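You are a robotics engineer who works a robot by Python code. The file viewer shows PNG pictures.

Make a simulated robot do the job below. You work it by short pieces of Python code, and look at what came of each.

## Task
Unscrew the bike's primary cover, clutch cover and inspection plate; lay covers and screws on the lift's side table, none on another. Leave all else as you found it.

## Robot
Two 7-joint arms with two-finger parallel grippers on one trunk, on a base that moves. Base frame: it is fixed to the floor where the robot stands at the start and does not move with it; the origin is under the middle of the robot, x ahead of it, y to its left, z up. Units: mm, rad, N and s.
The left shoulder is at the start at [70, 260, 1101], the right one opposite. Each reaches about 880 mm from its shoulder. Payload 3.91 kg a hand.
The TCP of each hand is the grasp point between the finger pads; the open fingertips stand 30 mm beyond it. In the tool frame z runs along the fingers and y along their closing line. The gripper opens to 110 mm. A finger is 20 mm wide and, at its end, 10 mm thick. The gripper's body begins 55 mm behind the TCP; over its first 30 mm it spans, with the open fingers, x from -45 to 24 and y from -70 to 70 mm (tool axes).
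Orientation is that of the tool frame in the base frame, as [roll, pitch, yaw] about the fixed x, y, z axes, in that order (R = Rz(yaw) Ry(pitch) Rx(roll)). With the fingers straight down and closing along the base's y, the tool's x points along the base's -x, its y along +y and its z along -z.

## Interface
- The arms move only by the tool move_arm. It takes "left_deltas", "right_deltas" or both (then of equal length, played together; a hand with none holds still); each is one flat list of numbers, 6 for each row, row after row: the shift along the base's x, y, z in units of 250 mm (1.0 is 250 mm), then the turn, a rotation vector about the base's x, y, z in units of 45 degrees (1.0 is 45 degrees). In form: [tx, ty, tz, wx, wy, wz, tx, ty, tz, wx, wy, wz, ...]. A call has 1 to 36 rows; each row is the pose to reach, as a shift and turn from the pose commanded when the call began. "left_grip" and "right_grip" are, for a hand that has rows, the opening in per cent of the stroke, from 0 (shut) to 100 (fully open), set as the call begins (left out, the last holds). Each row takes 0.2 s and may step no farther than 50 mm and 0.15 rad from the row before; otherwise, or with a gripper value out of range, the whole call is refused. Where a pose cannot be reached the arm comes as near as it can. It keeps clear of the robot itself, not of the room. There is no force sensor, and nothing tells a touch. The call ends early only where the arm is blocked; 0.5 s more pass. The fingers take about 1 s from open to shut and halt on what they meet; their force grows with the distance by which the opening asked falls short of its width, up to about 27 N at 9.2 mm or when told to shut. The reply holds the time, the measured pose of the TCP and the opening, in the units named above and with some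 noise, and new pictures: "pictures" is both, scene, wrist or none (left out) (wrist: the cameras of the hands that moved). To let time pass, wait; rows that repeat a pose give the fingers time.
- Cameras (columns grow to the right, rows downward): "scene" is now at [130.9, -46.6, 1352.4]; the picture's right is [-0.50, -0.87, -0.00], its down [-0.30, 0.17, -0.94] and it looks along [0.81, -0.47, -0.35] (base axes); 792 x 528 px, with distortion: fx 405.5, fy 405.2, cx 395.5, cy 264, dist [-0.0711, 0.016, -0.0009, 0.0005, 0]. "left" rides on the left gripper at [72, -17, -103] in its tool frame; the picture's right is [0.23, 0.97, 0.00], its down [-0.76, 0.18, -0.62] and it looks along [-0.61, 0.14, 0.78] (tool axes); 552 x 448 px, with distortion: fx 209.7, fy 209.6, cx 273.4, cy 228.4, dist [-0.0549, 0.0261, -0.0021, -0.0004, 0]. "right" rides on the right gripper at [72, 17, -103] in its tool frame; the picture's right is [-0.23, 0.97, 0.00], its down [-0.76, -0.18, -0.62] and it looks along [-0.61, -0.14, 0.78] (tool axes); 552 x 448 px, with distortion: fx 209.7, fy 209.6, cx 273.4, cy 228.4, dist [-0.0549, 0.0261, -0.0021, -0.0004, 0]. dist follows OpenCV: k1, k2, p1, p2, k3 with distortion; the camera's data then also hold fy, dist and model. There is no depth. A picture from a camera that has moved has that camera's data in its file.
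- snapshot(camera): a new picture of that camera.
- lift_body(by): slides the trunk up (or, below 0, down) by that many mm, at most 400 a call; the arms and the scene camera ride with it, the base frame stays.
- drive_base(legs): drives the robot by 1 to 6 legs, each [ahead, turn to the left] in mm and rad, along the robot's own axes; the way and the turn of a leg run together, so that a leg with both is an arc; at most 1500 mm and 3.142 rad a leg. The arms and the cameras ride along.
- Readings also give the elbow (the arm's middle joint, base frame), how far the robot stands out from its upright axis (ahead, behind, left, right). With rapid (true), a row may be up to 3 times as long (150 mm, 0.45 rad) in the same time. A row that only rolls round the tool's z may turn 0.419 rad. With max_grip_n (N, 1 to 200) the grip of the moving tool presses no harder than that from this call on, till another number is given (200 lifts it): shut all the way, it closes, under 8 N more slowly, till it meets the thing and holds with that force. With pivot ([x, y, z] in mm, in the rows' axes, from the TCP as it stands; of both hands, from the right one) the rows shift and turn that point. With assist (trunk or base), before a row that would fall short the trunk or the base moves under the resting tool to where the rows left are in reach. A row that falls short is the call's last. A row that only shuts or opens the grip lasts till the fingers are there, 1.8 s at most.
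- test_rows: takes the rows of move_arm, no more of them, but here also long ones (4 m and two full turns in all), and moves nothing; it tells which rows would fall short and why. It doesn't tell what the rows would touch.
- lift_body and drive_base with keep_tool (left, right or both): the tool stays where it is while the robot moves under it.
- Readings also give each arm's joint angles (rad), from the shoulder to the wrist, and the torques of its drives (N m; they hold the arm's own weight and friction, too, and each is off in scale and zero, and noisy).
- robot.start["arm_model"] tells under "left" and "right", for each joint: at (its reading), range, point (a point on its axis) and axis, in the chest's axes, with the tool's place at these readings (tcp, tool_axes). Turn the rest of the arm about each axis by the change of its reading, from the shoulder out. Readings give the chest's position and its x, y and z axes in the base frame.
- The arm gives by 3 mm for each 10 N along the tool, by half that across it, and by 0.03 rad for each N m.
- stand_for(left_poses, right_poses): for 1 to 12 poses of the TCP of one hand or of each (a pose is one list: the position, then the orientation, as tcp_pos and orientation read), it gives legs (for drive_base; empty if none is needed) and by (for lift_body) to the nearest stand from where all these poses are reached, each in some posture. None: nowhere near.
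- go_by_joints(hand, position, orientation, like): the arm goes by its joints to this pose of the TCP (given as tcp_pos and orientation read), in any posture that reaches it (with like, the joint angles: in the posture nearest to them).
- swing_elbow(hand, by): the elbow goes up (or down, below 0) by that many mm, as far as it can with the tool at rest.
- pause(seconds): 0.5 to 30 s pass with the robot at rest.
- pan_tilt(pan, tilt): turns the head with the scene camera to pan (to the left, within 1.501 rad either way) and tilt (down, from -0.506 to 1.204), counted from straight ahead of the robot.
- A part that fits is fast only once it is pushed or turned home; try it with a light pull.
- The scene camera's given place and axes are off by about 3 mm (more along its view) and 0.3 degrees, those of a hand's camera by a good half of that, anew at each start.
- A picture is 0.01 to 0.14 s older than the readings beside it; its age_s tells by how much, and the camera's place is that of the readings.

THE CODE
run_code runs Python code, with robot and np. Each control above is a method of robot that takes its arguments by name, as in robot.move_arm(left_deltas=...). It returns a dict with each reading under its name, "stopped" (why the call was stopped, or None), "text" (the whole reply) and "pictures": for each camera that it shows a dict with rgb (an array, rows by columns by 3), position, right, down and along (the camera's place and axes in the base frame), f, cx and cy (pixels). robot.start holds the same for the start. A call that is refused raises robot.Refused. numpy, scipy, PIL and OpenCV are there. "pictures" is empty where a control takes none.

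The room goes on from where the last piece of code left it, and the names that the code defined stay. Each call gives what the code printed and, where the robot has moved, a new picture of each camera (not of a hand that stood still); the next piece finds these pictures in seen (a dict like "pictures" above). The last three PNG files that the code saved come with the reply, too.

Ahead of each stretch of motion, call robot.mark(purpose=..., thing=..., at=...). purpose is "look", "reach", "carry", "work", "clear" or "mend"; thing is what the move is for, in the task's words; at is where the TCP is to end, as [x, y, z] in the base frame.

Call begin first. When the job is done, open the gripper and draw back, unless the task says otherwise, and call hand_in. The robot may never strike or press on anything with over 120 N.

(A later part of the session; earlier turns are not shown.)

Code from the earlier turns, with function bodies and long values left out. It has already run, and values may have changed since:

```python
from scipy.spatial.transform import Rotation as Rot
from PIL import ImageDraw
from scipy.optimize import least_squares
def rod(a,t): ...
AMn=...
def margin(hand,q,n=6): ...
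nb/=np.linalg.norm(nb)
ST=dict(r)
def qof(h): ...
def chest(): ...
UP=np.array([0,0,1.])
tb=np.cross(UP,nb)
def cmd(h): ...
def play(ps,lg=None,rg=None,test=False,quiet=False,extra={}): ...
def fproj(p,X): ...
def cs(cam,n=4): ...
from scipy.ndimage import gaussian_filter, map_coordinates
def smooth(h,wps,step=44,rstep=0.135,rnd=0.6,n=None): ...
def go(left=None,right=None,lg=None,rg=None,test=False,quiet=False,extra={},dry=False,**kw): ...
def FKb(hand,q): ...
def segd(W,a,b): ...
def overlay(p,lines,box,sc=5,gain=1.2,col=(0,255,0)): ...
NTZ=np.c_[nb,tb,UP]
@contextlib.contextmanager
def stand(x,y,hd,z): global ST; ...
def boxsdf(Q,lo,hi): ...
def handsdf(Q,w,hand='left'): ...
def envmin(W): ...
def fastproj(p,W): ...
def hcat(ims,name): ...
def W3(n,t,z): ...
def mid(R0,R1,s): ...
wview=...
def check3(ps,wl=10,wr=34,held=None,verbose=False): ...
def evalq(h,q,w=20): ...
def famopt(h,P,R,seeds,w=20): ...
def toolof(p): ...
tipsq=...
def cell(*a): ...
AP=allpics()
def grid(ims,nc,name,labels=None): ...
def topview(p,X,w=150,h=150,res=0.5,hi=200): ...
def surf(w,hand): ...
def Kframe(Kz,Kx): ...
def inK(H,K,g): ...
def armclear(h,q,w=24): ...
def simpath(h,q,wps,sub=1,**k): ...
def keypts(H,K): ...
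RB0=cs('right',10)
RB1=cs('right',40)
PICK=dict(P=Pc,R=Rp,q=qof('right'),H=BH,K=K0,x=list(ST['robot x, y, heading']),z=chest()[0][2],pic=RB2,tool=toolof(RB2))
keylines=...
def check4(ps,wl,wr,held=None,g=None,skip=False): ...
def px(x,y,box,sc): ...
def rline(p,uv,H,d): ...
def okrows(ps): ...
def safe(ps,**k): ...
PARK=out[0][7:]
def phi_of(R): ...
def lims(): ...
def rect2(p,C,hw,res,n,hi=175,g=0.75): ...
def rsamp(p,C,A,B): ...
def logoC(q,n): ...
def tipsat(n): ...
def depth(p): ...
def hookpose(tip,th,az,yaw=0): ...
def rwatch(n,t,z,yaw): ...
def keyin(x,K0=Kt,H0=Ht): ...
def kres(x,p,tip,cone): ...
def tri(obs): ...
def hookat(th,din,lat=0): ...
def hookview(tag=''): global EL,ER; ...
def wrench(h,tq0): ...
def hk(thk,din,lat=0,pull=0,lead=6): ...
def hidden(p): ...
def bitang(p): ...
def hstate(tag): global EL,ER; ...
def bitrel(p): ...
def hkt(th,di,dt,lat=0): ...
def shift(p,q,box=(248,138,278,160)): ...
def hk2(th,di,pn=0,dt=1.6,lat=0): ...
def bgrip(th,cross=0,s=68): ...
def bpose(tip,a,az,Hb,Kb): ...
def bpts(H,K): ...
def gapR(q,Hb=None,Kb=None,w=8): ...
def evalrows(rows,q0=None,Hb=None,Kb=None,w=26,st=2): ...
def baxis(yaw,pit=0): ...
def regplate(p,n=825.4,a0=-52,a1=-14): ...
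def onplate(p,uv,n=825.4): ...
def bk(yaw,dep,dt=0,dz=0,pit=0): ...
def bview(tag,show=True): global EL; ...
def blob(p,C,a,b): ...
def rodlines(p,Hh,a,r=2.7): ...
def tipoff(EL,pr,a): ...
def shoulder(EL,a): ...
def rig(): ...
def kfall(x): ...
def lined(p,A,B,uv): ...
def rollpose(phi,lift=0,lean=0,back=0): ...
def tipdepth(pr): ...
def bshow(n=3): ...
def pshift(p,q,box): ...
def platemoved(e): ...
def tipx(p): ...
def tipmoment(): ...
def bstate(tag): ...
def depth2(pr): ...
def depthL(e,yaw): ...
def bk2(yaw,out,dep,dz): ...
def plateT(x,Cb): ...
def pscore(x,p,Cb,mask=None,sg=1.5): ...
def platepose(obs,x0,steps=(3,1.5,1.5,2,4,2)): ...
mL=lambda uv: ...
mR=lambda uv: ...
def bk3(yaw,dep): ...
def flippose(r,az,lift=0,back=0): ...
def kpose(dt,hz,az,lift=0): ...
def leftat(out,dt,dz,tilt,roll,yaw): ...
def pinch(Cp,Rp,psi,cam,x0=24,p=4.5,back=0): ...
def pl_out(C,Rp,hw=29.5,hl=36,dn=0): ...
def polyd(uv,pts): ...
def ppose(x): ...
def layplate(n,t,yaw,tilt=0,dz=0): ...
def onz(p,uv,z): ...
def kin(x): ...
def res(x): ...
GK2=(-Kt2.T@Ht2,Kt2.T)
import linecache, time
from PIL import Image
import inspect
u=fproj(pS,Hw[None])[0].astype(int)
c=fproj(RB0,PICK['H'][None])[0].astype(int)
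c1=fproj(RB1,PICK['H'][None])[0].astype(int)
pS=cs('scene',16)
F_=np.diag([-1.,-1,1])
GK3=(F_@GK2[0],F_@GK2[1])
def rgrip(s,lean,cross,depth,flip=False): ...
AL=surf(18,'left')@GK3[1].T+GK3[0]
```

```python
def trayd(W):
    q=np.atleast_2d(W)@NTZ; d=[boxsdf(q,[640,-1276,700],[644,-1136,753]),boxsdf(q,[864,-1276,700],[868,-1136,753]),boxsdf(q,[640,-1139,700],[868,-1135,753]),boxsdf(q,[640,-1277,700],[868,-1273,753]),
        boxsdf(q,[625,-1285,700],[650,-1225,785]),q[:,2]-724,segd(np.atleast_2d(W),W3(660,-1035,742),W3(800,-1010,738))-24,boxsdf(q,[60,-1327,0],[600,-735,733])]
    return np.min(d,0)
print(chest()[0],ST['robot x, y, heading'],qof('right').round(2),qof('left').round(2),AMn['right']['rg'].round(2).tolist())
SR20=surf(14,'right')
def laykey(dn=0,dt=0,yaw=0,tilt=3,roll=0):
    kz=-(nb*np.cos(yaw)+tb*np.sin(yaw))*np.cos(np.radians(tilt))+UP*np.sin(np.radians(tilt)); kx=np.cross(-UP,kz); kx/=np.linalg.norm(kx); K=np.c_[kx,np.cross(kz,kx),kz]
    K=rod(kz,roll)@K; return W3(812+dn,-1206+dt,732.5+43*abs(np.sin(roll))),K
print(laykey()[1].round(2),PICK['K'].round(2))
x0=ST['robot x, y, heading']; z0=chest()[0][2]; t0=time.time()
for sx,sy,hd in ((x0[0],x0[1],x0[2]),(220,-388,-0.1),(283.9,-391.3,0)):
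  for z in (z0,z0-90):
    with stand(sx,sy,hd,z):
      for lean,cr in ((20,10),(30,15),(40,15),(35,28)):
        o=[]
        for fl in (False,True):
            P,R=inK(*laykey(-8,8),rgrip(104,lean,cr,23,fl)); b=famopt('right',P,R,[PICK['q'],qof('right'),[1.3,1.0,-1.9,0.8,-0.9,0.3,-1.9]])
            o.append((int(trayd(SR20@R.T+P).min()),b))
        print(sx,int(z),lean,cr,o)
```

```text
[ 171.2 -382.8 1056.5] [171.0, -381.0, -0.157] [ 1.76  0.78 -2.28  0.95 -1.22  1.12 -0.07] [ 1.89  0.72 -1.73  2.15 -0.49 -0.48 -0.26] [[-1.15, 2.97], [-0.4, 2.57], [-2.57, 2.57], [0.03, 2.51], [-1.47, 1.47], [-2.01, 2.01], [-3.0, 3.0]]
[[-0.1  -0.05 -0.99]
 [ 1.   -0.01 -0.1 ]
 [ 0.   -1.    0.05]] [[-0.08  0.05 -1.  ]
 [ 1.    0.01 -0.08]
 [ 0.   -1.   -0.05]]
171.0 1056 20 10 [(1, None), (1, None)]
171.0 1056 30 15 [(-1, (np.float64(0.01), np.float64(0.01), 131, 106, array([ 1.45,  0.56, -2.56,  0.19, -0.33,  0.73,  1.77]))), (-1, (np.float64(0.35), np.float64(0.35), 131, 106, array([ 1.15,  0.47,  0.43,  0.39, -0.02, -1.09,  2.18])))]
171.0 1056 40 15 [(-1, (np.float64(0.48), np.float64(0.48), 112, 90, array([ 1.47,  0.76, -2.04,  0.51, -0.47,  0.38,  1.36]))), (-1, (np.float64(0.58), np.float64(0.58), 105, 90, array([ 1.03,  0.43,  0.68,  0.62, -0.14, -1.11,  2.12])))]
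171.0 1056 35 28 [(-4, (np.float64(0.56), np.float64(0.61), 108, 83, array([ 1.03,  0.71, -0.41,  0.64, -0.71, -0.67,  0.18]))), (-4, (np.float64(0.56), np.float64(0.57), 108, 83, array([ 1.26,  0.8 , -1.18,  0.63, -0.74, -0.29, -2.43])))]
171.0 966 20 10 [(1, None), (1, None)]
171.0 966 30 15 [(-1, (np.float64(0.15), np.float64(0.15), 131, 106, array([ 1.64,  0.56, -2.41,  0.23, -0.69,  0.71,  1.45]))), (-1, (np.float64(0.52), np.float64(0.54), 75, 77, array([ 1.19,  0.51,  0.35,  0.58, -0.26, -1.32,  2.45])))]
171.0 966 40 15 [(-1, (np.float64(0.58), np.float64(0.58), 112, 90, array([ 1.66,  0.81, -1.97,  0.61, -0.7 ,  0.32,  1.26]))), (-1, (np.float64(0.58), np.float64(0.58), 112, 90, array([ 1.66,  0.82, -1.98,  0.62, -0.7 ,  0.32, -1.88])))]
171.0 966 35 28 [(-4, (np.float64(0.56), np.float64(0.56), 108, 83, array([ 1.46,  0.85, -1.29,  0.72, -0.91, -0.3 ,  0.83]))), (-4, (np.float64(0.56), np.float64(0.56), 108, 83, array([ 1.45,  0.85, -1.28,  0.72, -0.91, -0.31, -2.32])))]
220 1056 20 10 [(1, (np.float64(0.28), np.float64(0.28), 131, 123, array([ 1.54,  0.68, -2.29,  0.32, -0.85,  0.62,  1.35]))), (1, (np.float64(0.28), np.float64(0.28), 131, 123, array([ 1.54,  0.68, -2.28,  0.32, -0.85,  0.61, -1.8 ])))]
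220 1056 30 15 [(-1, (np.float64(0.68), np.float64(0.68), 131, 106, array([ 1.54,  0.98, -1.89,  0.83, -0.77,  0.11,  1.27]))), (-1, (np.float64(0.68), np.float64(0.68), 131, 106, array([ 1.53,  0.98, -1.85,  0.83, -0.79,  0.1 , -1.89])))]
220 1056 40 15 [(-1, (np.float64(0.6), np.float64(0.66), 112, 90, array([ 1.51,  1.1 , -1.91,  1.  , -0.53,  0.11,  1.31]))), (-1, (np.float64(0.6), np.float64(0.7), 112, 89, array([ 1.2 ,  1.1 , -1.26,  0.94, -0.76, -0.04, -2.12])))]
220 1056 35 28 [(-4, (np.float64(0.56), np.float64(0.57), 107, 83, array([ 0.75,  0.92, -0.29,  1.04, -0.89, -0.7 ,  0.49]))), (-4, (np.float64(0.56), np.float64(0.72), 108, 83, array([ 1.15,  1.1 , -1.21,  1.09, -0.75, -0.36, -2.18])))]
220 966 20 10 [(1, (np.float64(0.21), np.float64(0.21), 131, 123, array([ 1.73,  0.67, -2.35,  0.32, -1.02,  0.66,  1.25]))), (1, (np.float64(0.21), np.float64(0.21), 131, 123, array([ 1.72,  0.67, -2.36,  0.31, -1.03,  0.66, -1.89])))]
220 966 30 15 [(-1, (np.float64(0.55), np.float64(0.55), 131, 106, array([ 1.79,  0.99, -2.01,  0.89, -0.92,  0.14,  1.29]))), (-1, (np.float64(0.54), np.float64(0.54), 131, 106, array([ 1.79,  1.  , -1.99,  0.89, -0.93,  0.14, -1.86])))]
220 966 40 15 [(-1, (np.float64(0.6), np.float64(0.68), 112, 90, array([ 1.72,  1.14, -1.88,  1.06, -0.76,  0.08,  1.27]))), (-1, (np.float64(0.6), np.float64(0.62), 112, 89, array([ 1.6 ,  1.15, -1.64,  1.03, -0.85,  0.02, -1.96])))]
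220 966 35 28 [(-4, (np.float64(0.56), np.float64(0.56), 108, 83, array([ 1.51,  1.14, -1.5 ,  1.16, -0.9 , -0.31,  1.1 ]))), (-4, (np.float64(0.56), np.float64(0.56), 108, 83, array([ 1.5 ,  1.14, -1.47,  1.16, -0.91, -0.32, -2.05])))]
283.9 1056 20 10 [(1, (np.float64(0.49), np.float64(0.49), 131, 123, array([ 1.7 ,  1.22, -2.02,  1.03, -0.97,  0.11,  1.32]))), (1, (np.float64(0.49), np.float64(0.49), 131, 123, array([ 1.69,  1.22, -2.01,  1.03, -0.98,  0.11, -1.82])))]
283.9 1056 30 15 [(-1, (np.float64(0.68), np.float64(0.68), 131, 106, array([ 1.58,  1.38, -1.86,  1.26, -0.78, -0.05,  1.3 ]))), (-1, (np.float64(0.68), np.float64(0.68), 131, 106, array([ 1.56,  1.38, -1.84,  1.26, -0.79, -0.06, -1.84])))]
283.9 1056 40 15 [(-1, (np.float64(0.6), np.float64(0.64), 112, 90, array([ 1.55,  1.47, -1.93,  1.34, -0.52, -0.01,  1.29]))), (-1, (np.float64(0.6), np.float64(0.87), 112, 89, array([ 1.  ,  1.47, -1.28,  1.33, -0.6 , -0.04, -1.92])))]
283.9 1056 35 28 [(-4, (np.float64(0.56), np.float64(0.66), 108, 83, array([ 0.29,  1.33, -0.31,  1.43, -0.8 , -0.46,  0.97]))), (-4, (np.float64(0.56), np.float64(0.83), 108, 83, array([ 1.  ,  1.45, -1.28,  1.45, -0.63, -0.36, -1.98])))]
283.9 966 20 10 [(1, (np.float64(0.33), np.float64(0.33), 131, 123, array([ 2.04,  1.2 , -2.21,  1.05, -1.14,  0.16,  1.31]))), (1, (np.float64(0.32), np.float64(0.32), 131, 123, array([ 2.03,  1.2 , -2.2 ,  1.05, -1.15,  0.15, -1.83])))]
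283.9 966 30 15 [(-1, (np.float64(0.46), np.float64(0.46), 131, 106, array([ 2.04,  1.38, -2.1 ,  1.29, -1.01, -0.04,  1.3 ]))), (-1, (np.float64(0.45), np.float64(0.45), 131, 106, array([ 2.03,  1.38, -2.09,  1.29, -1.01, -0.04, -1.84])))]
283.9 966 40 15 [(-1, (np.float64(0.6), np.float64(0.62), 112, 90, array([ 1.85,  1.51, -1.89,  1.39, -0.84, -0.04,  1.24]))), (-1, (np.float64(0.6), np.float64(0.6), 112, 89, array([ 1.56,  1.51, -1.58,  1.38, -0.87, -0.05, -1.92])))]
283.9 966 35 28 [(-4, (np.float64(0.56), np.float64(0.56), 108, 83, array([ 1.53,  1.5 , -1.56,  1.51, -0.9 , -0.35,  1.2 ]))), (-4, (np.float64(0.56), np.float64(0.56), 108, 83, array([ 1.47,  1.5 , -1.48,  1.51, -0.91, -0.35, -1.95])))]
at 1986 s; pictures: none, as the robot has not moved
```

```python
print('PARK',[np.round(x,2) for x in PARK] if not isinstance(PARK,dict) else PARK)
rng=np.random.default_rng(1); C=[]; t0=time.time(); n=0; ql0,qr0=qof('left'),qof('right')
while time.time()-t0<100:
    n+=1; fl=rng.random()<0.3; g=rgrip(107,rng.uniform(37,42),rng.uniform(12,20),22,fl)
    yaw=rng.uniform(-0.3,1.2); pit=rng.uniform(-0.7,0.7); kz=(-tb*np.cos(yaw)+nb*np.sin(yaw))*np.cos(pit)+UP*np.sin(pit)
    K=rod(kz,rng.uniform(-1.2,1.2))@Kframe(kz,-UP); G=W3(rng.uniform(540,680),rng.uniform(-640,-450),rng.uniform(900,1080)); H=G-kz*90
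    PL,RL=inK(H,K,GK3); PR,RR=inK(H,K,g); kp,kr=keypts(H,K)
    if (envmin(kp)-kr).min()<30: continue
    rl,Ql=simpath('left',ql0,[(PL,RL)],rstep=0.2,step=60); ml=min(margin('left',q,7) for q in Ql)
    if ml<0.2 or np.linalg.norm(FKb('left',Ql[-1])[0]-PL)>3: continue
    rr,Qr=simpath('right',qr0,[(PR-RR[:,2]*45,RR),(PR,RR)],rstep=0.2,step=60); mr=min(margin('right',q,7) for q in Qr)
    if mr<0.2 or np.linalg.norm(FKb('right',Qr[-1])[0]-PR)>3: continue
    sc=min(ml,mr,min(armclear('left',q) for q in Ql[::3])/120,min(armclear('right',q) for q in list(Qr[2::3])+[Qr[-1]])/120)
    if sc<0.2: continue
    PT,RT=inK(*laykey(-8,8,tilt=5),g); rt,Qt=simpath('right',Qr[-1],[(PT+UP*90-nb*70+tb*60,RT),(PT,RT)],rstep=0.2,step=60); mt=min(margin('right',q,7) for q in Qt)
    if mt<0.15 or np.linalg.norm(FKb('right',Qt[-1])[0]-PT)>3: continue
    fu=min(evalq('right',q)[2] for q in list(Qr)+list(Qt))
    C.append((min(sc,mt,fu/150,0.35)-0.006*(max(len(rr),len(rl))+0.5*min(len(rr),len(rl))+len(rt)),round(sc,2),round(mt,2),int(fu),H,K,g,fl,Ql[-1],Qr[-1],Qt[-1],len(rl),len(rr),len(rt)))
C.sort(key=lambda x:-x[0]); print(n,len(C))
for x in C[:8]: print(x[1:4],'H',(x[4]@NTZ).round(),'kz',(x[5][:,2]@NTZ).round(2),'lab',(-x[5][:,1]@NTZ).round(2),x[7],x[8].round(2),x[9].round(2),x[10].round(2),x[11:])
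```

```text
PARK [array([ 684.72, -228.15, 1176.49]), array([[ 0.97,  0.09,  0.21],
       [ 0.21, -0.73, -0.65],
       [ 0.1 ,  0.68, -0.73]])]
2913 171
(np.float64(0.25), np.float64(0.33), 94) H [ 619. -540.  964.] kz [ 0.4  -0.91 -0.13] lab [-0.6  -0.36  0.71] False [ 2.14 -0.02 -1.92  1.48 -0.92  0.44 -0.79] [ 1.42  0.84 -1.39  1.75 -0.47  0.53  0.18] [ 1.38  0.74 -1.51  0.36 -0.75  0.2   0.9 ] (7, 7, 14)
(np.float64(0.27), np.float64(0.37), 95) H [ 638. -537.  932.] kz [ 0.45 -0.89  0.01] lab [-0.79 -0.39  0.48] False [ 2.14 -0.06 -1.94  1.64 -0.99  0.04 -0.72] [ 1.32  0.83 -1.44  1.72 -0.21  0.47 -0.18] [ 1.38  0.74 -1.46  0.41 -0.78  0.06  0.85] (7, 9, 15)
(np.float64(0.24), np.float64(0.38), 93) H [ 620. -499.  915.] kz [ 0.29 -0.95 -0.13] lab [-0.51 -0.27  0.82] False [ 2.02  0.13 -1.94  1.58 -0.82  0.47 -0.88] [ 1.38  0.8  -1.42  1.86 -0.51  0.3   0.31] [ 1.38  0.76 -1.52  0.42 -0.74  0.17  0.92] (7, 7, 13)
(np.float64(0.25), np.float64(0.41), 92) H [ 607. -502.  959.] kz [ 0.36 -0.83 -0.43] lab [-0.27 -0.54  0.8 ] False [ 2.09 -0.06 -2.05  1.29 -0.97  0.89 -0.81] [ 1.25  0.74 -1.3   1.69 -0.5   0.64  0.41] [ 1.35  0.77 -1.37  0.45 -0.77  0.06  0.82] (8, 7, 14)
(np.float64(0.25), np.float64(0.32), 96) H [ 537. -530.  926.] kz [ 0.62 -0.78 -0.04] lab [-0.55 -0.48  0.68] False [ 2.15 -0.02 -1.84  1.87 -0.99  0.08 -0.26] [ 1.43  0.86 -1.48  1.84 -0.47  0.62 -0.03] [ 1.4   0.72 -1.55  0.36 -0.76  0.17  0.91] (6, 8, 15)
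(np.float64(0.26), np.float64(0.26), 98) H [ 625. -508.  971.] kz [ 0.38 -0.91 -0.19] lab [-0.77 -0.42  0.48] False [ 2.23 -0.08 -1.96  1.59 -1.06  0.32 -0.85] [ 1.22  0.85 -1.37  1.9  -0.09  0.27  0.  ] [ 1.4   0.69 -1.49  0.29 -0.81  0.11  0.83] (8, 9, 14)
(np.float64(0.25), np.float64(0.5), 90) H [ 600. -451.  965.] kz [ 0.47 -0.84 -0.28] lab [-0.43 -0.49  0.75] False [ 2.15  0.16 -1.92  1.68 -0.99  0.53 -0.68] [ 1.32  0.67 -1.35  1.76 -0.43  0.49  0.27] [ 1.34  0.81 -1.4   0.53 -0.73  0.03  0.86] (7, 8, 14)
(np.float64(0.25), np.float64(0.39), 93) H [ 617. -439.  906.] kz [ 0.29 -0.95 -0.07] lab [-0.81 -0.28  0.51] False [ 2.12  0.18 -1.94  1.98 -0.96 -0.01 -0.82] [ 1.17  0.75 -1.43  2.01 -0.12 -0.   -0.13] [ 1.37  0.76 -1.45  0.43 -0.76  0.1   0.87] (8, 9, 14)
at 1986 s; pictures: none, as the robot has not moved
```

```python
CH=C[0]; H4,K4,GR4=CH[4:7]; PL4,RL4=inK(H4,K4,GK3); PR4,RR4=inK(H4,K4,GR4); Pr0,Rr0=cmd('right'); PRh=PR4-RR4[:,2]*30
print((Pr0@NTZ).round(),(PR4@NTZ).round(),(PL4@NTZ).round(),(RR4[:,2]@NTZ).round(2))
ps=go(left=[(PL4,RL4)],right=[(Pr0+UP*75+tb*60+nb*10,mid(Rr0,RR4,0.3)),(PRh-RR4[:,2]*35,RR4),(PRh,RR4)],dry=True,rnd=0.9)
m,g_=check4(ps,8,40,'left',GK3); E_=np.array([evalq('right',q) for q in check3.Q['right']]); print(E_.min(0).round(2))
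if g_[0]>10 and g_[3]>25 and m[2]>20 and E_[:,2].min()>50 and okrows(ps):
    robot.mark(purpose='carry',thing='blue hex key, to the right hand',at=[float(v) for v in PL4])
    ok=safe(ps,rg=22); print(ok); HL=cs('left',12); HR=cs('right',12); pS=cs('scene',8); kl=keylines(*toolof(HL),GK3); u=fproj(pS,np.array(kl).reshape(-1,3)).mean(0).astype(int)
    hcat([overlay(HL,kl,(200,70,360,270),4,gain=1.3),overlay(HR,kl+tipsq(*toolof(HR),22),(190,60,370,260),4,gain=1.3),overlay(pS,kl,(u[0]-60,u[1]-65,u[0]+80,u[1]+65),4,gain=1.4)],'a.png'); print(u,qof('right').round(2),qof('left').round(2))
```

```text
[ 554. -963.  806.] [ 655. -657.  956.] [ 647. -601.  972.] [ 0.32  0.91 -0.28]
rows 10 {'arms': 35.0, 'envL': 40.0, 'envR': 71.0, 'forearms': 55.0, 'furn': 164.0, 'mgL': 0.38, 'mgR': 0.25} qL [ 2.15 -0.02 -1.93  1.48 -0.92  0.44 -0.79] qR [ 1.5   0.91 -1.49  1.75 -0.41  0.6   0.2 ]
   hand-hand, arm-arm, key-hand, key-env [30. 94. 21. 66.] at [9 9 9 0]
[  0.25 133.58 164.34]
True
[446 326] [ 1.49  0.9  -1.48  1.74 -0.42  0.6   0.19] [ 2.14 -0.02 -1.92  1.46 -0.93  0.45 -0.8 ]
at 1989 s; pictures: scene, right, left, a.png
```

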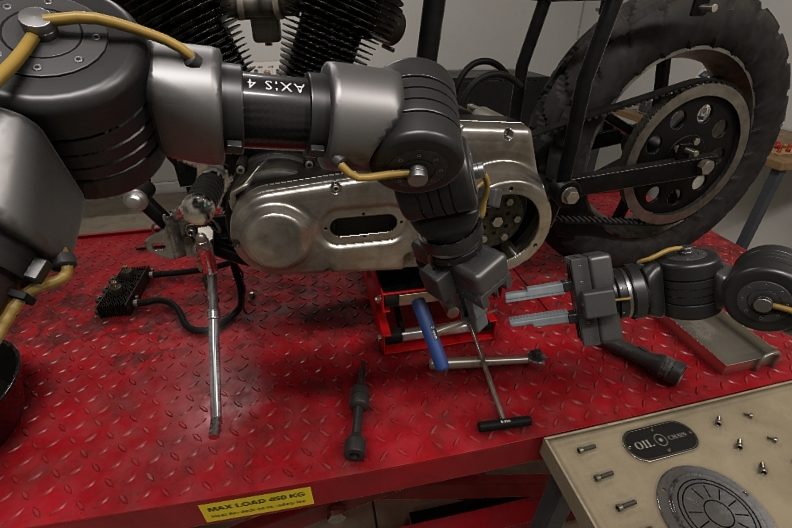

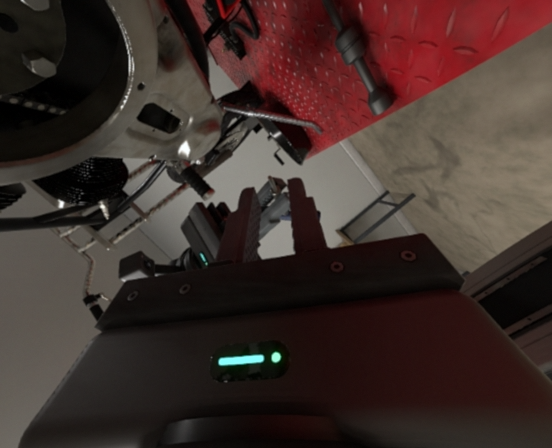

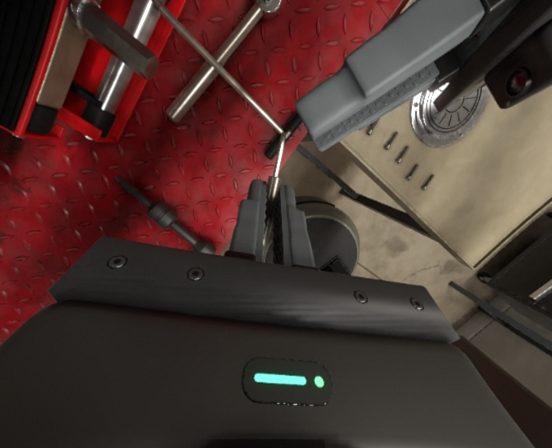

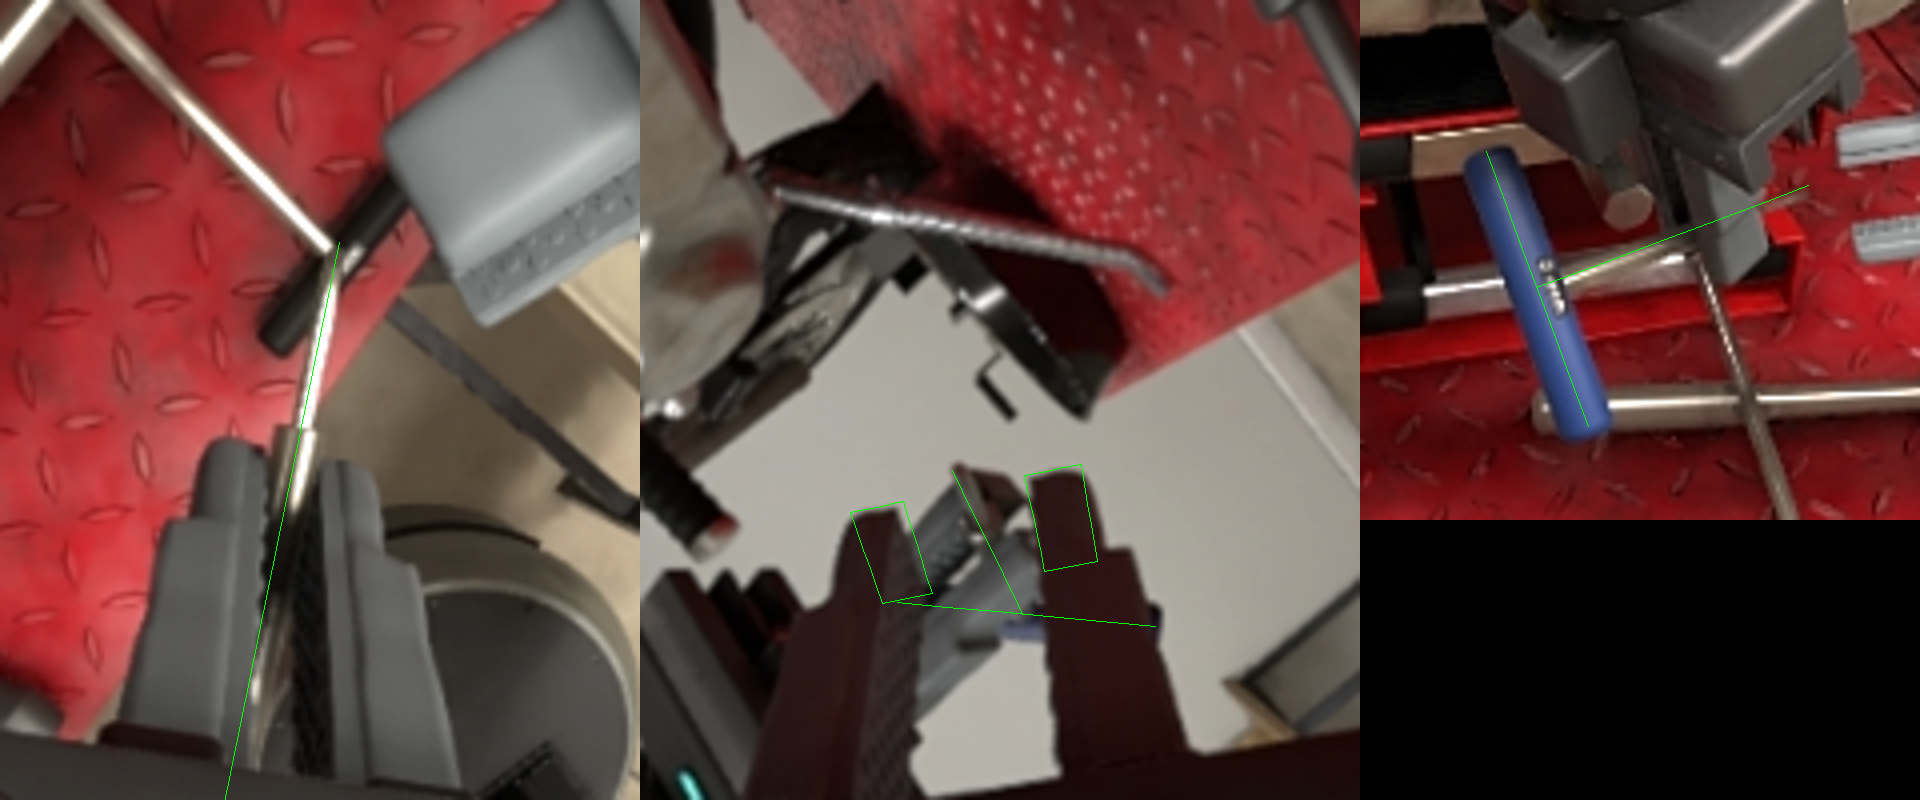

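```python
Pm_,Rm_=toolof(HL); Kp=Rm_@GK3[1].T; Hp=Pm_-Kp@GK3[0]; bl=(200,70); br=(190,60); bs=(u[0]-60,u[1]-65)
def res(v):
    H=Hp+v[:3]; K=Rot.from_rotvec(v[3:6]).as_matrix()@Kp; d=K[:,2]; e=[]; o=v[6:9]; o2=v[9:12]
    e+=list(fastproj(HL,H+d*120)-px(338,247,bl,4))+list(fastproj(HL,H+d*91.5)-px(301,429,bl,4))
    e+=[(H+d*s-Pm_)@Rm_[:,1]*2 for s in(64,84)]
    e+=list(fastproj(HR,H+o+d*120)-px(960-640,468,br,4))+[rline(HR,px(1020-640,632,br,4),H+o,K[:,0])*0.6,rline(HR,px(1158-640,617,br,4),H+o,K[:,0])*0.0]
    sg=np.sign((fastproj(pS,H+K[:,0]*43)-fastproj(pS,H))[1])
    e+=list(fastproj(pS,H+o2+K[:,0]*43*sg)-px(1588-1360,428,bs,4))+list(fastproj(pS,H+o2-K[:,0]*43*sg)-px(1488-1360,155,bs,4))+list(0.7*(fastproj(pS,H+o2+d*120)-px(1808-1360,194,bs,4)))
    e+=list(v[3:6]*10)+list(v[:3]*0.1)+list(o*0.35)+list(o2*0.3); return e
s_=least_squares(res,np.zeros(12)); print(s_.x.round(3),np.round(s_.fun[:16],1))
Hk=Hp+s_.x[:3]; Kk=Rot.from_rotvec(s_.x[3:6]).as_matrix()@Kp; GK4=(Kk.T@(Pm_-Hk),Kk.T@Rm_); Hkr=Hk+s_.x[6:9]
PRg,RRg=inK(Hkr,Kk,GR4); Pt,Rt=toolof(HR); e=Pt-cmd('right')[0]; Pc=PRg-e; Rc_=RRg@Rt.T@cmd('right')[1]; print('shift',((Pc-PR4)@RR4).round(1),Rot.from_matrix(Rc_@RR4.T).magnitude())
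ps={'right':[(Pc-Rc_[:,2]*d,Rc_) for d in(16,6,1.5)]}; m,g_=check4(ps,8,22,'left',GK4)
if g_[0]>3:
    robot.mark(purpose='reach',thing='thin end of the blue hex key',at=[float(v) for v in Pc])
    ok=safe(ps); HL=cs('left',12); HR=cs('right',12); pS=cs('scene',8); Pm_,Rm_=toolof(HL); Pt,Rt=toolof(HR); kl=keylines(Pm_,Rm_,GK4); klr=[[p+s_.x[6:9] for p in l] for l in kl]
    K_=Rm_@GK4[1].T; H_=Pm_-K_@GK4[0]+s_.x[6:9]; print('step, tip in right tool',[((H_+K_[:,2]*s-Pt)@Rt).round(1) for s in(91.5,120)])
    hcat([overlay(HL,kl+tipsq(Pt-s_.x[6:9],Rt,22),(230,90,340,210),6,gain=1.3),overlay(HR,klr,(230,140,330,250),6,gain=2.2),overlay(pS,kl,(u[0]+10,u[1]-55,u[0]+90,u[1]+20),8,gain=1.4)],'a.png')
```

```text
[-0.834 -1.032  3.066  0.026  0.033  0.014 -0.531 -1.122  0.308 -1.229  1.054 -1.614] [-0.5  0.3  0.3 -0.3  0.3 -0.  -0.1  0.5 -1.2  0.   0.4  0.2  0.1 -0.7 -0.8  0.4]
shift [-1.  -1.5 -2. ] 0.04558934942353791
rows 3 {'arms': 11.0, 'envL': 52.0, 'envR': 61.0, 'forearms': 115.0, 'furn': 194.0, 'mgL': 0.38, 'mgR': 0.78} qL [ 2.14 -0.02 -1.92  1.46 -0.93  0.45 -0.8 ] qR [ 1.47  0.85 -1.47  1.73 -0.4   0.58  0.23]
   hand-hand, arm-arm, key-hand, key-env [ 6. 83.  6. 92.] at [2 2 1 0]
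step, tip in right tool [array([-12.7,   1.8,  35.6]), array([ 8.6,  1.7, 16.7])]
at 1990 s; pictures: scene, right, a.png
```

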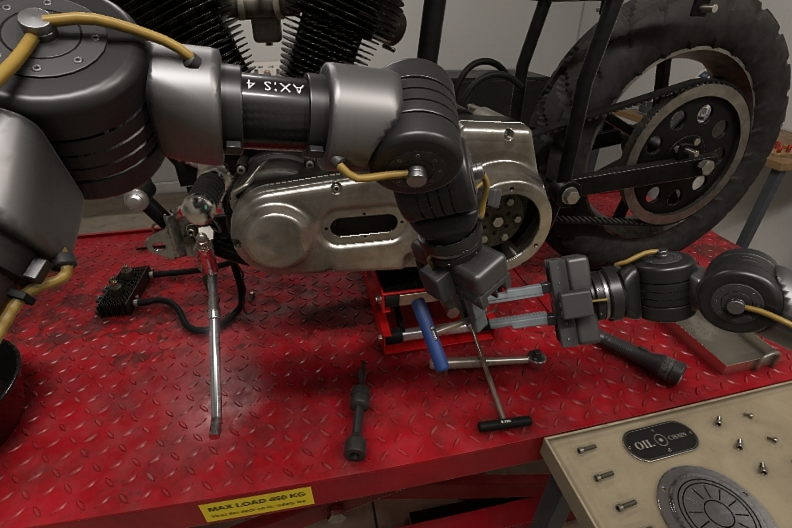

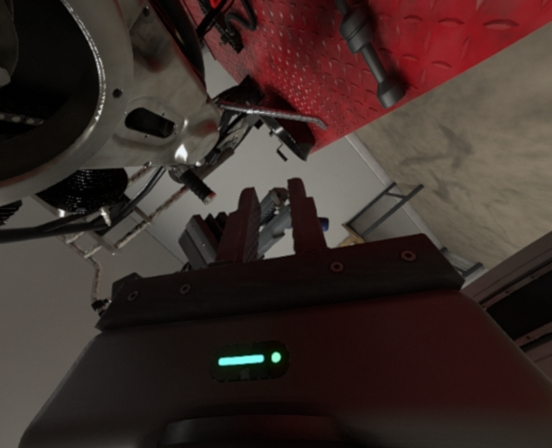

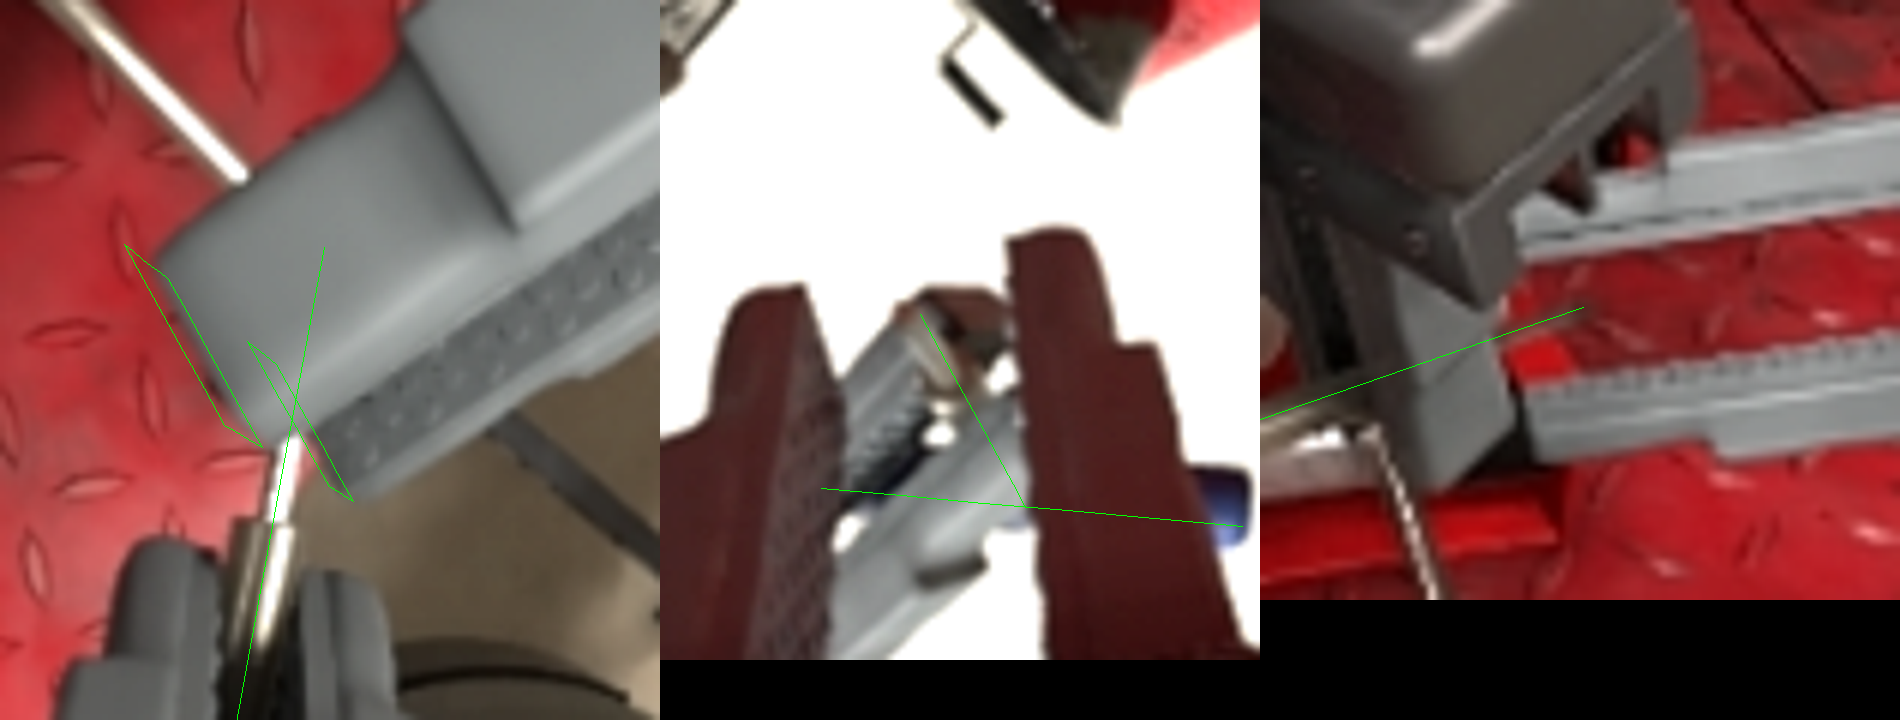

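```python
P1,R1=cmd('right'); P1=P1+R1@np.array([0,1.2,3.3]); tq0=None
r=play({'right':[(P1,R1)]},quiet=True); r=play({'right':[(P1,R1)]*3},rg=0,extra={'max_grip_n':200},quiet=True); print(ST['right_gripper_width'],ST['left_gripper_width'])
HL=cs('left',12); HR=cs('right',12); pS=cs('scene',8); Pm_,Rm_=toolof(HL); Pt,Rt=toolof(HR); kl=keylines(Pm_,Rm_,GK4); klr=[[p+s_.x[6:9] for p in l] for l in kl]
K_=Rm_@GK4[1].T; H_=Pm_-K_@GK4[0]+s_.x[6:9]; print('step, tip in right tool',[((H_+K_[:,2]*s-Pt)@Rt).round(1) for s in(91.5,120)]); GR5=(K_.T@(Pt-H_),K_.T@Rt)
hcat([overlay(HL,kl+tipsq(Pt-s_.x[6:9],Rt,3),(230,90,340,210),6,gain=1.3),overlay(HR,klr,(230,140,330,250),6,gain=2.2),overlay(pS,kl,(u[0]+10,u[1]-55,u[0]+90,u[1]+20),8,gain=1.4)],'a.png')
```

```text
2.1 7.4
step, tip in right tool [array([-13.5,   0.7,  30.9]), array([ 7.9,  0.9, 12. ])]
at 1992 s; pictures: scene, right, a.png
```

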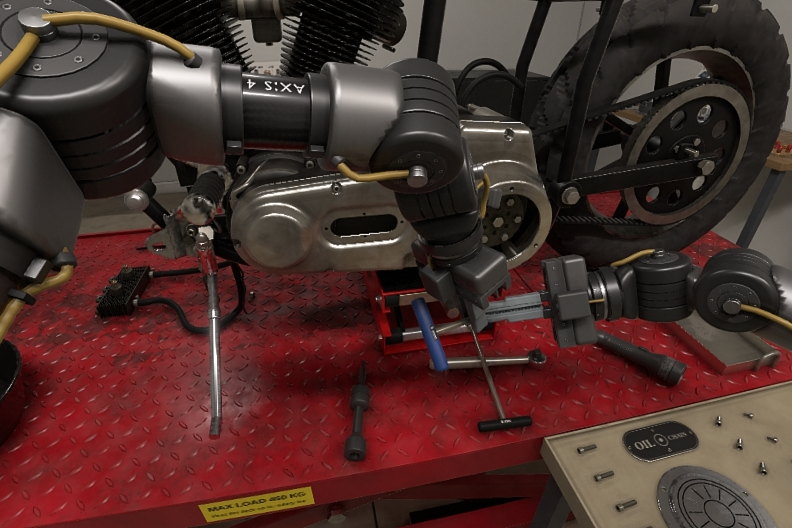

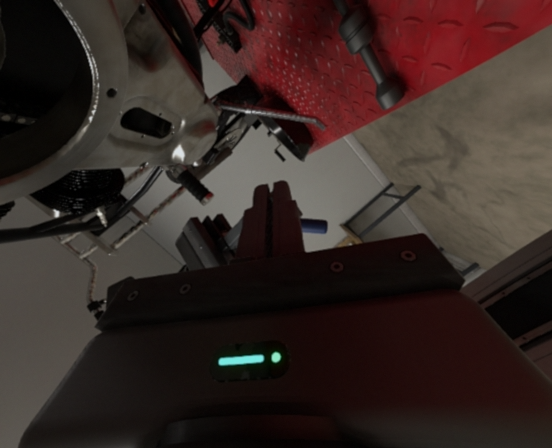

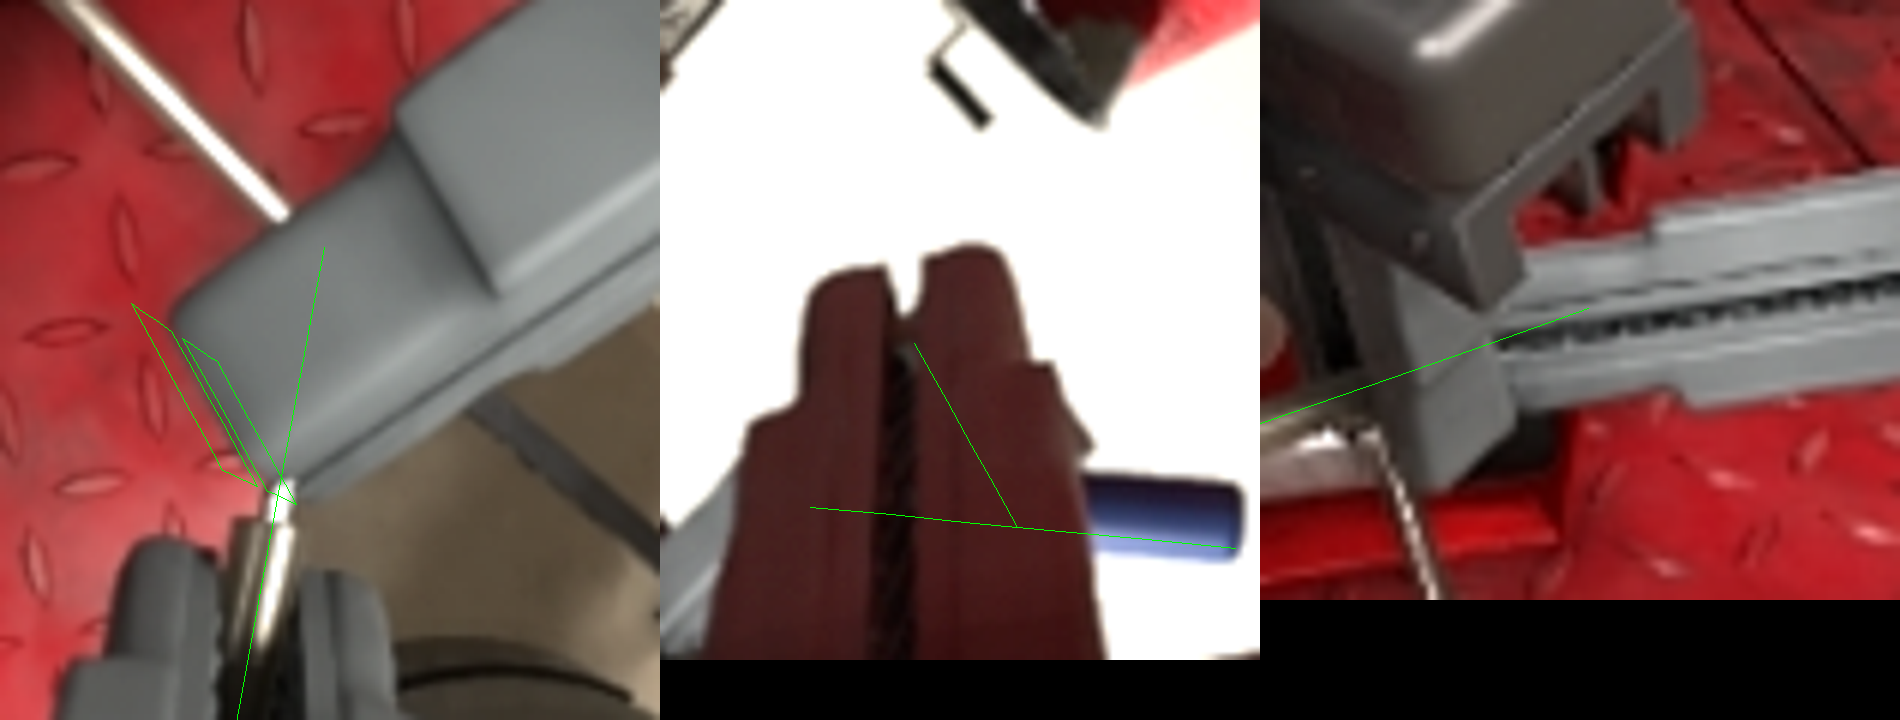

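```python
m,g_=check4({'left':[cmd('left')]},20,3)
robot.mark(purpose='clear',thing='blue hex key (left hand lets go)',at=[float(v) for v in cmd('left')[0]])
r=play({'left':[cmd('left')]},lg=20,quiet=True); print(ST['right_gripper_width'],ST['left_gripper_width'])
HL=cs('left',8); HR=cs('right',12); pS=cs('scene',8); Pt,Rt=toolof(HR); kl=keylines(Pt,Rt,GR5); kll=[[p-s_.x[6:9] for p in l] for l in kl]
hcat([overlay(HL,kll,(230,110,340,270),5,gain=1.3),overlay(HR,kl,(210,160,350,270),5,gain=2.2),overlay(pS,kl,(u[0]-50,u[1]-55,u[0]+80,u[1]+55),6,gain=1.4)],'a.png')
```

```text
rows 1 {'arms': 12.0, 'envL': 54.0, 'envR': 60.0, 'forearms': 112.0, 'furn': 192.0, 'mgL': 0.38, 'mgR': 0.79} qL [ 2.14 -0.02 -1.92  1.47 -0.93  0.44 -0.8 ] qR [ 1.46  0.84 -1.47  1.72 -0.41  0.58  0.22]
   hand-hand, arm-arm, key-hand, key-env [ 9. 83.] at [0 0]
2.0 20.5
at 1993 s; pictures: scene, left
```

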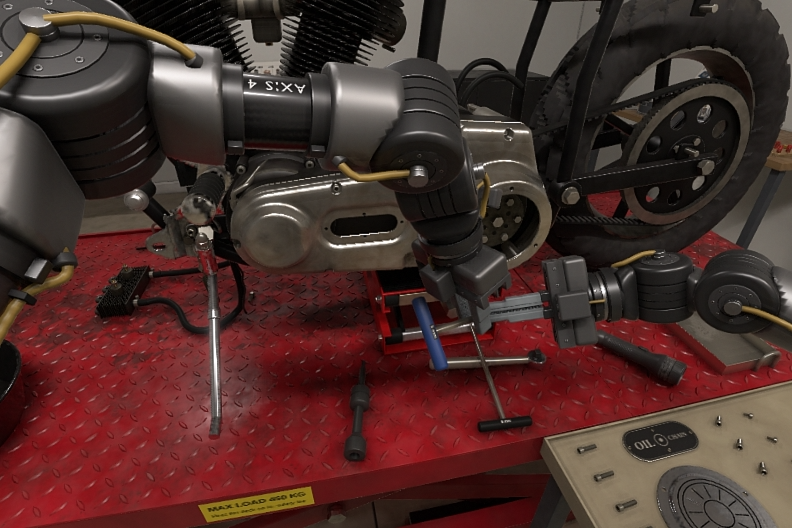

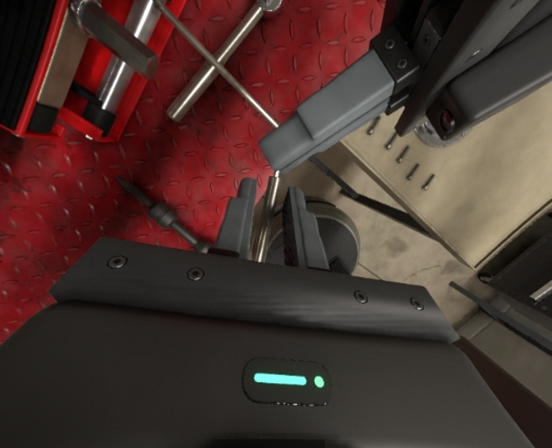

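```python
def Rleft(yaw=0.42,roll=0.0,pit=0.0):
    z=(nb*np.cos(yaw)-tb*np.sin(yaw))*np.cos(pit)-UP*np.sin(pit); x=tb*np.cos(yaw)+nb*np.sin(yaw); R=np.c_[x,np.cross(z,x),z]; return rod(nb,roll)@R
P0,R0=cmd('left'); P1,R1=cmd('right'); PT,RT=inK(*laykey(-6,6,tilt=6),GR5); print((PT@NTZ).round(),(RT[:,2]@NTZ).round(2),trayd(SR20@RT.T+PT).min())
rng=np.random.default_rng(0); best=None
for it in range(40):
    PW=W3(rng.uniform(600,660),rng.uniform(-320,-270),rng.uniform(1000,1120)); RW=Rleft(rng.uniform(0.4,0.7),0,rng.uniform(0,0.5))
    rl,Ql=simpath('left',qof('left'),[(P0-R0[:,2]*45,R0),(PW,RW)],rnd=0.6); sc=min(min(margin('left',q,7) for q in Ql),min(armclear('left',q) for q in Ql[2::2])/120,armclear('left',Ql[-1])/150)
    if best is None or sc>best[0]: best=(sc,PW,RW,rl,Ql)
sc,PW,RW,rl,Ql=best; print(round(sc,2),(PW@NTZ).round(),(RW[:,2]@NTZ).round(2),Ql[-1].round(2),len(rl))
PTh=PT+UP*42-nb*8
rr=[(P1,R1)]*2+smooth('right',[(W3(640,-930,900),mid(R1,RT,0.55)),(PTh+UP*35+tb*45-nb*15,RT),(PTh,RT)],rnd=0.9)
N_=max(len(rr),len(rl)); ps={'left':rl+[rl[-1]]*(N_-len(rl)),'right':rr+[rr[-1]]*(N_-len(rr))}
m,g_=check4(ps,20,3,'right',GR5); print(check4.o[:6].round().T); E_=np.array([evalq('right',q) for q in check3.Q['right']]); print(E_.min(0).round(2),okrows(ps))
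def keyclear(ps,g):
    o=[]
    for P,R in ps: K=R@g[1].T; kp,kr=keypts(P-K@g[0],K); o.append((min((trayd(kp)-kr).min(),(envmin(kp)-kr).min()),trayd(SR20@R.T+P).min()))
    return np.array(o)
print(keyclear(rr,GR5).round().T)
```

```text
[  686. -1197.   759.] [ 0.58 -0.2  -0.79] 1.066773061861909
0.02 [ 657. -313. 1117.] [ 0.72 -0.57 -0.4 ] [ 2.37  0.93 -1.67  2.49 -1.1  -0.37  1.22] 18
rows 20 {'arms': 31.0, 'envL': 47.0, 'envR': 24.0, 'forearms': 108.0, 'furn': 138.0, 'mgL': 0.02, 'mgR': 0.4} qL [ 2.37  0.93 -1.68  2.49 -1.09 -0.37  1.22] qR [ 1.49  0.78 -1.61  0.44 -0.82  0.21  0.95]
   hand-hand, arm-arm, key-hand, key-env [ 25. 108.  -9.  20.] at [ 0  0  2 19]
[[ 25.  45.  82. 125. 170. 219.]
 [108. 125. 164. 203. 243. 283.]
 [ 11.  22.  -9.  29.  73. 120.]
 [ 96.  96.  94.  92.  72.  54.]]
[  0.4  113.64 138.34] True
[[ 96.  96.  94.  92.  72.  55.  47.  33.  26.  52.  74.  96.  89.  83.  78.  71.  66.  53.  34.  20.]
 [169. 169. 163. 158. 152. 143. 137. 132. 129. 126. 123. 121.  99.  78.  66.  65.  68.  51.  41.  26.]]
at 1993 s; pictures: scene
```

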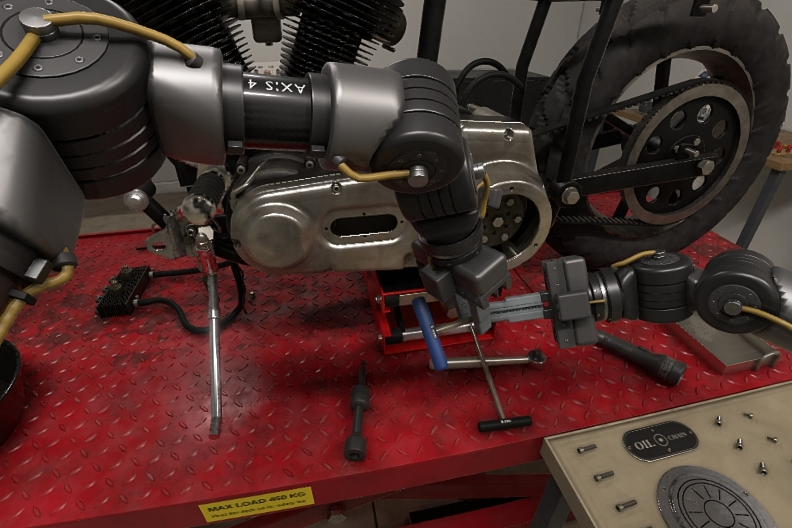

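```python
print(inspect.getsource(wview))
ALL={k:v for k,v in globals().items() if isinstance(v,dict) and 'rgb' in v and 'position' in v}
ALL.update({k:v for k,v in AP.items()})
print(len(ALL))
seen_=[]
for k,v in ALL.items():
    o=np.array(v['position'])@NTZ; X=W3(830,-520,1080); uv=fastproj(v,X); sh=np.asarray(v['rgb']).shape; d=(X-np.array(v['position']))@np.array(v['along'])
    if d>50 and 20<uv[0]<sh[1]-20 and 10<uv[1]<(sh[0]-20 if sh[0]==528 else 235) and not any(np.linalg.norm(o-s)<25 for s in seen_):
        seen_.append(o); print(k,'S' if sh[0]==528 else 'H',o.round(),uv.round(),end=' | ')
def faceview(p,n,t0=-270,t1=-830,z0=890,z1=1170,res=0.35,hi=220):
    A,B=np.meshgrid(np.arange(t0,t1,-res),np.arange(z1,z0,-res)); W=A[...,None]*tb+B[...,None]*UP+nb*n
    uv=fastproj(p,W); im=np.asarray(p['rgb'],np.float32); a=np.stack([map_coordinates(im[...,c],[uv[...,1],uv[...,0]],order=3) for c in range(3)],-1)
    I=Image.fromarray((np.clip(a/hi,0,1)**0.75*255).astype(np.uint8)); d=ImageDraw.Draw(I)
    for k in range(int(t0)//50*50,int(t1),-50): d.line([((t0-k)/res,0),((t0-k)/res,14)],fill=(0,255,0)); d.text(((t0-k)/res+3,12),str(k),fill=(0,255,0))
    for k in range(int(z1)//20*20,int(z0),-20): d.line([(0,(z1-k)/res),(14,(z1-k)/res)],fill=(0,255,0)); d.text((16,(z1-k)/res-5),str(k),fill=(0,255,0))
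    return I
faceview(pS,825).save('a.png')
```

```text
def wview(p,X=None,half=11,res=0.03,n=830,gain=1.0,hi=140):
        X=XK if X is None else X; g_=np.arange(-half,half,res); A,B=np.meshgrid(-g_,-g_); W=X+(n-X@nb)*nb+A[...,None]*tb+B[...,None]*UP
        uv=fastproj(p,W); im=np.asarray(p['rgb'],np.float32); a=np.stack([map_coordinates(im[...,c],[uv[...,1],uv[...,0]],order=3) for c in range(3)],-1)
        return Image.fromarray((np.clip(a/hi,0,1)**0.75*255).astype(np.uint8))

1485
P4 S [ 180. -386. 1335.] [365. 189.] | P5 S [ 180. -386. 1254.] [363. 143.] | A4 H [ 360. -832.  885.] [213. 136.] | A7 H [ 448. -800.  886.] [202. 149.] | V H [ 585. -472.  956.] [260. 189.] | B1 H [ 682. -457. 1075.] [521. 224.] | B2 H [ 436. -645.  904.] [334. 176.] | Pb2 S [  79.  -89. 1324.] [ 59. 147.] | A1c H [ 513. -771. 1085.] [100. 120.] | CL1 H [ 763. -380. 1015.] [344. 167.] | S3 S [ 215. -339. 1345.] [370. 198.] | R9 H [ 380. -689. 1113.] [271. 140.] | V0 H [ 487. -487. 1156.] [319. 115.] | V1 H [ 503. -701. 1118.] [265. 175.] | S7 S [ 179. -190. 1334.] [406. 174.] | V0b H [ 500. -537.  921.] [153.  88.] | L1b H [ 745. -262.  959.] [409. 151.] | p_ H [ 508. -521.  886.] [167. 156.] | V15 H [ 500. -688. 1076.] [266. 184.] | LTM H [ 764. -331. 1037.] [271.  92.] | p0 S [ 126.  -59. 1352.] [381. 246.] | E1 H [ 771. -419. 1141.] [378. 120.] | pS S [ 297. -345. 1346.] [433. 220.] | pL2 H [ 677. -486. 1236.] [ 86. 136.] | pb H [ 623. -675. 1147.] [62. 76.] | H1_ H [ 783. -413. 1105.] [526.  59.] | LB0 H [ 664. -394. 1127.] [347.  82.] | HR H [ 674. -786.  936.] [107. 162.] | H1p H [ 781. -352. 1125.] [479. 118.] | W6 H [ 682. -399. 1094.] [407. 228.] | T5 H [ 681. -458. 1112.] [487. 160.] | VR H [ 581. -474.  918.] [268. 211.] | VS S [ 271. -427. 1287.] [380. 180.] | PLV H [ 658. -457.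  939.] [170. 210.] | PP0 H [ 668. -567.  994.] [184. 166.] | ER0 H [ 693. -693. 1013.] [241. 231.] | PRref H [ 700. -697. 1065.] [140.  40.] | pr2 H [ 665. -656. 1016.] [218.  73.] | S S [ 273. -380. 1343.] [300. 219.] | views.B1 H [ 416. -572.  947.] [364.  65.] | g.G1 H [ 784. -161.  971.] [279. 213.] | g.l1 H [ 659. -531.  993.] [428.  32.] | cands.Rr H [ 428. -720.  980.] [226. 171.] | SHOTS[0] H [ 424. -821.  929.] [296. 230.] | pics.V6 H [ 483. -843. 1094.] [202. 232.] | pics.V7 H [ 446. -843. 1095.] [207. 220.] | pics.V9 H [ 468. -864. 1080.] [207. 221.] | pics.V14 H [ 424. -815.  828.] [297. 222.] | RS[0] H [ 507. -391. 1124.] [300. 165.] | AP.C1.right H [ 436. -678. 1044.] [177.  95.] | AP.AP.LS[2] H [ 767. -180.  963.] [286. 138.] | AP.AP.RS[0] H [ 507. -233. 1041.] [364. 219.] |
at 1993 s; pictures: a.png
```

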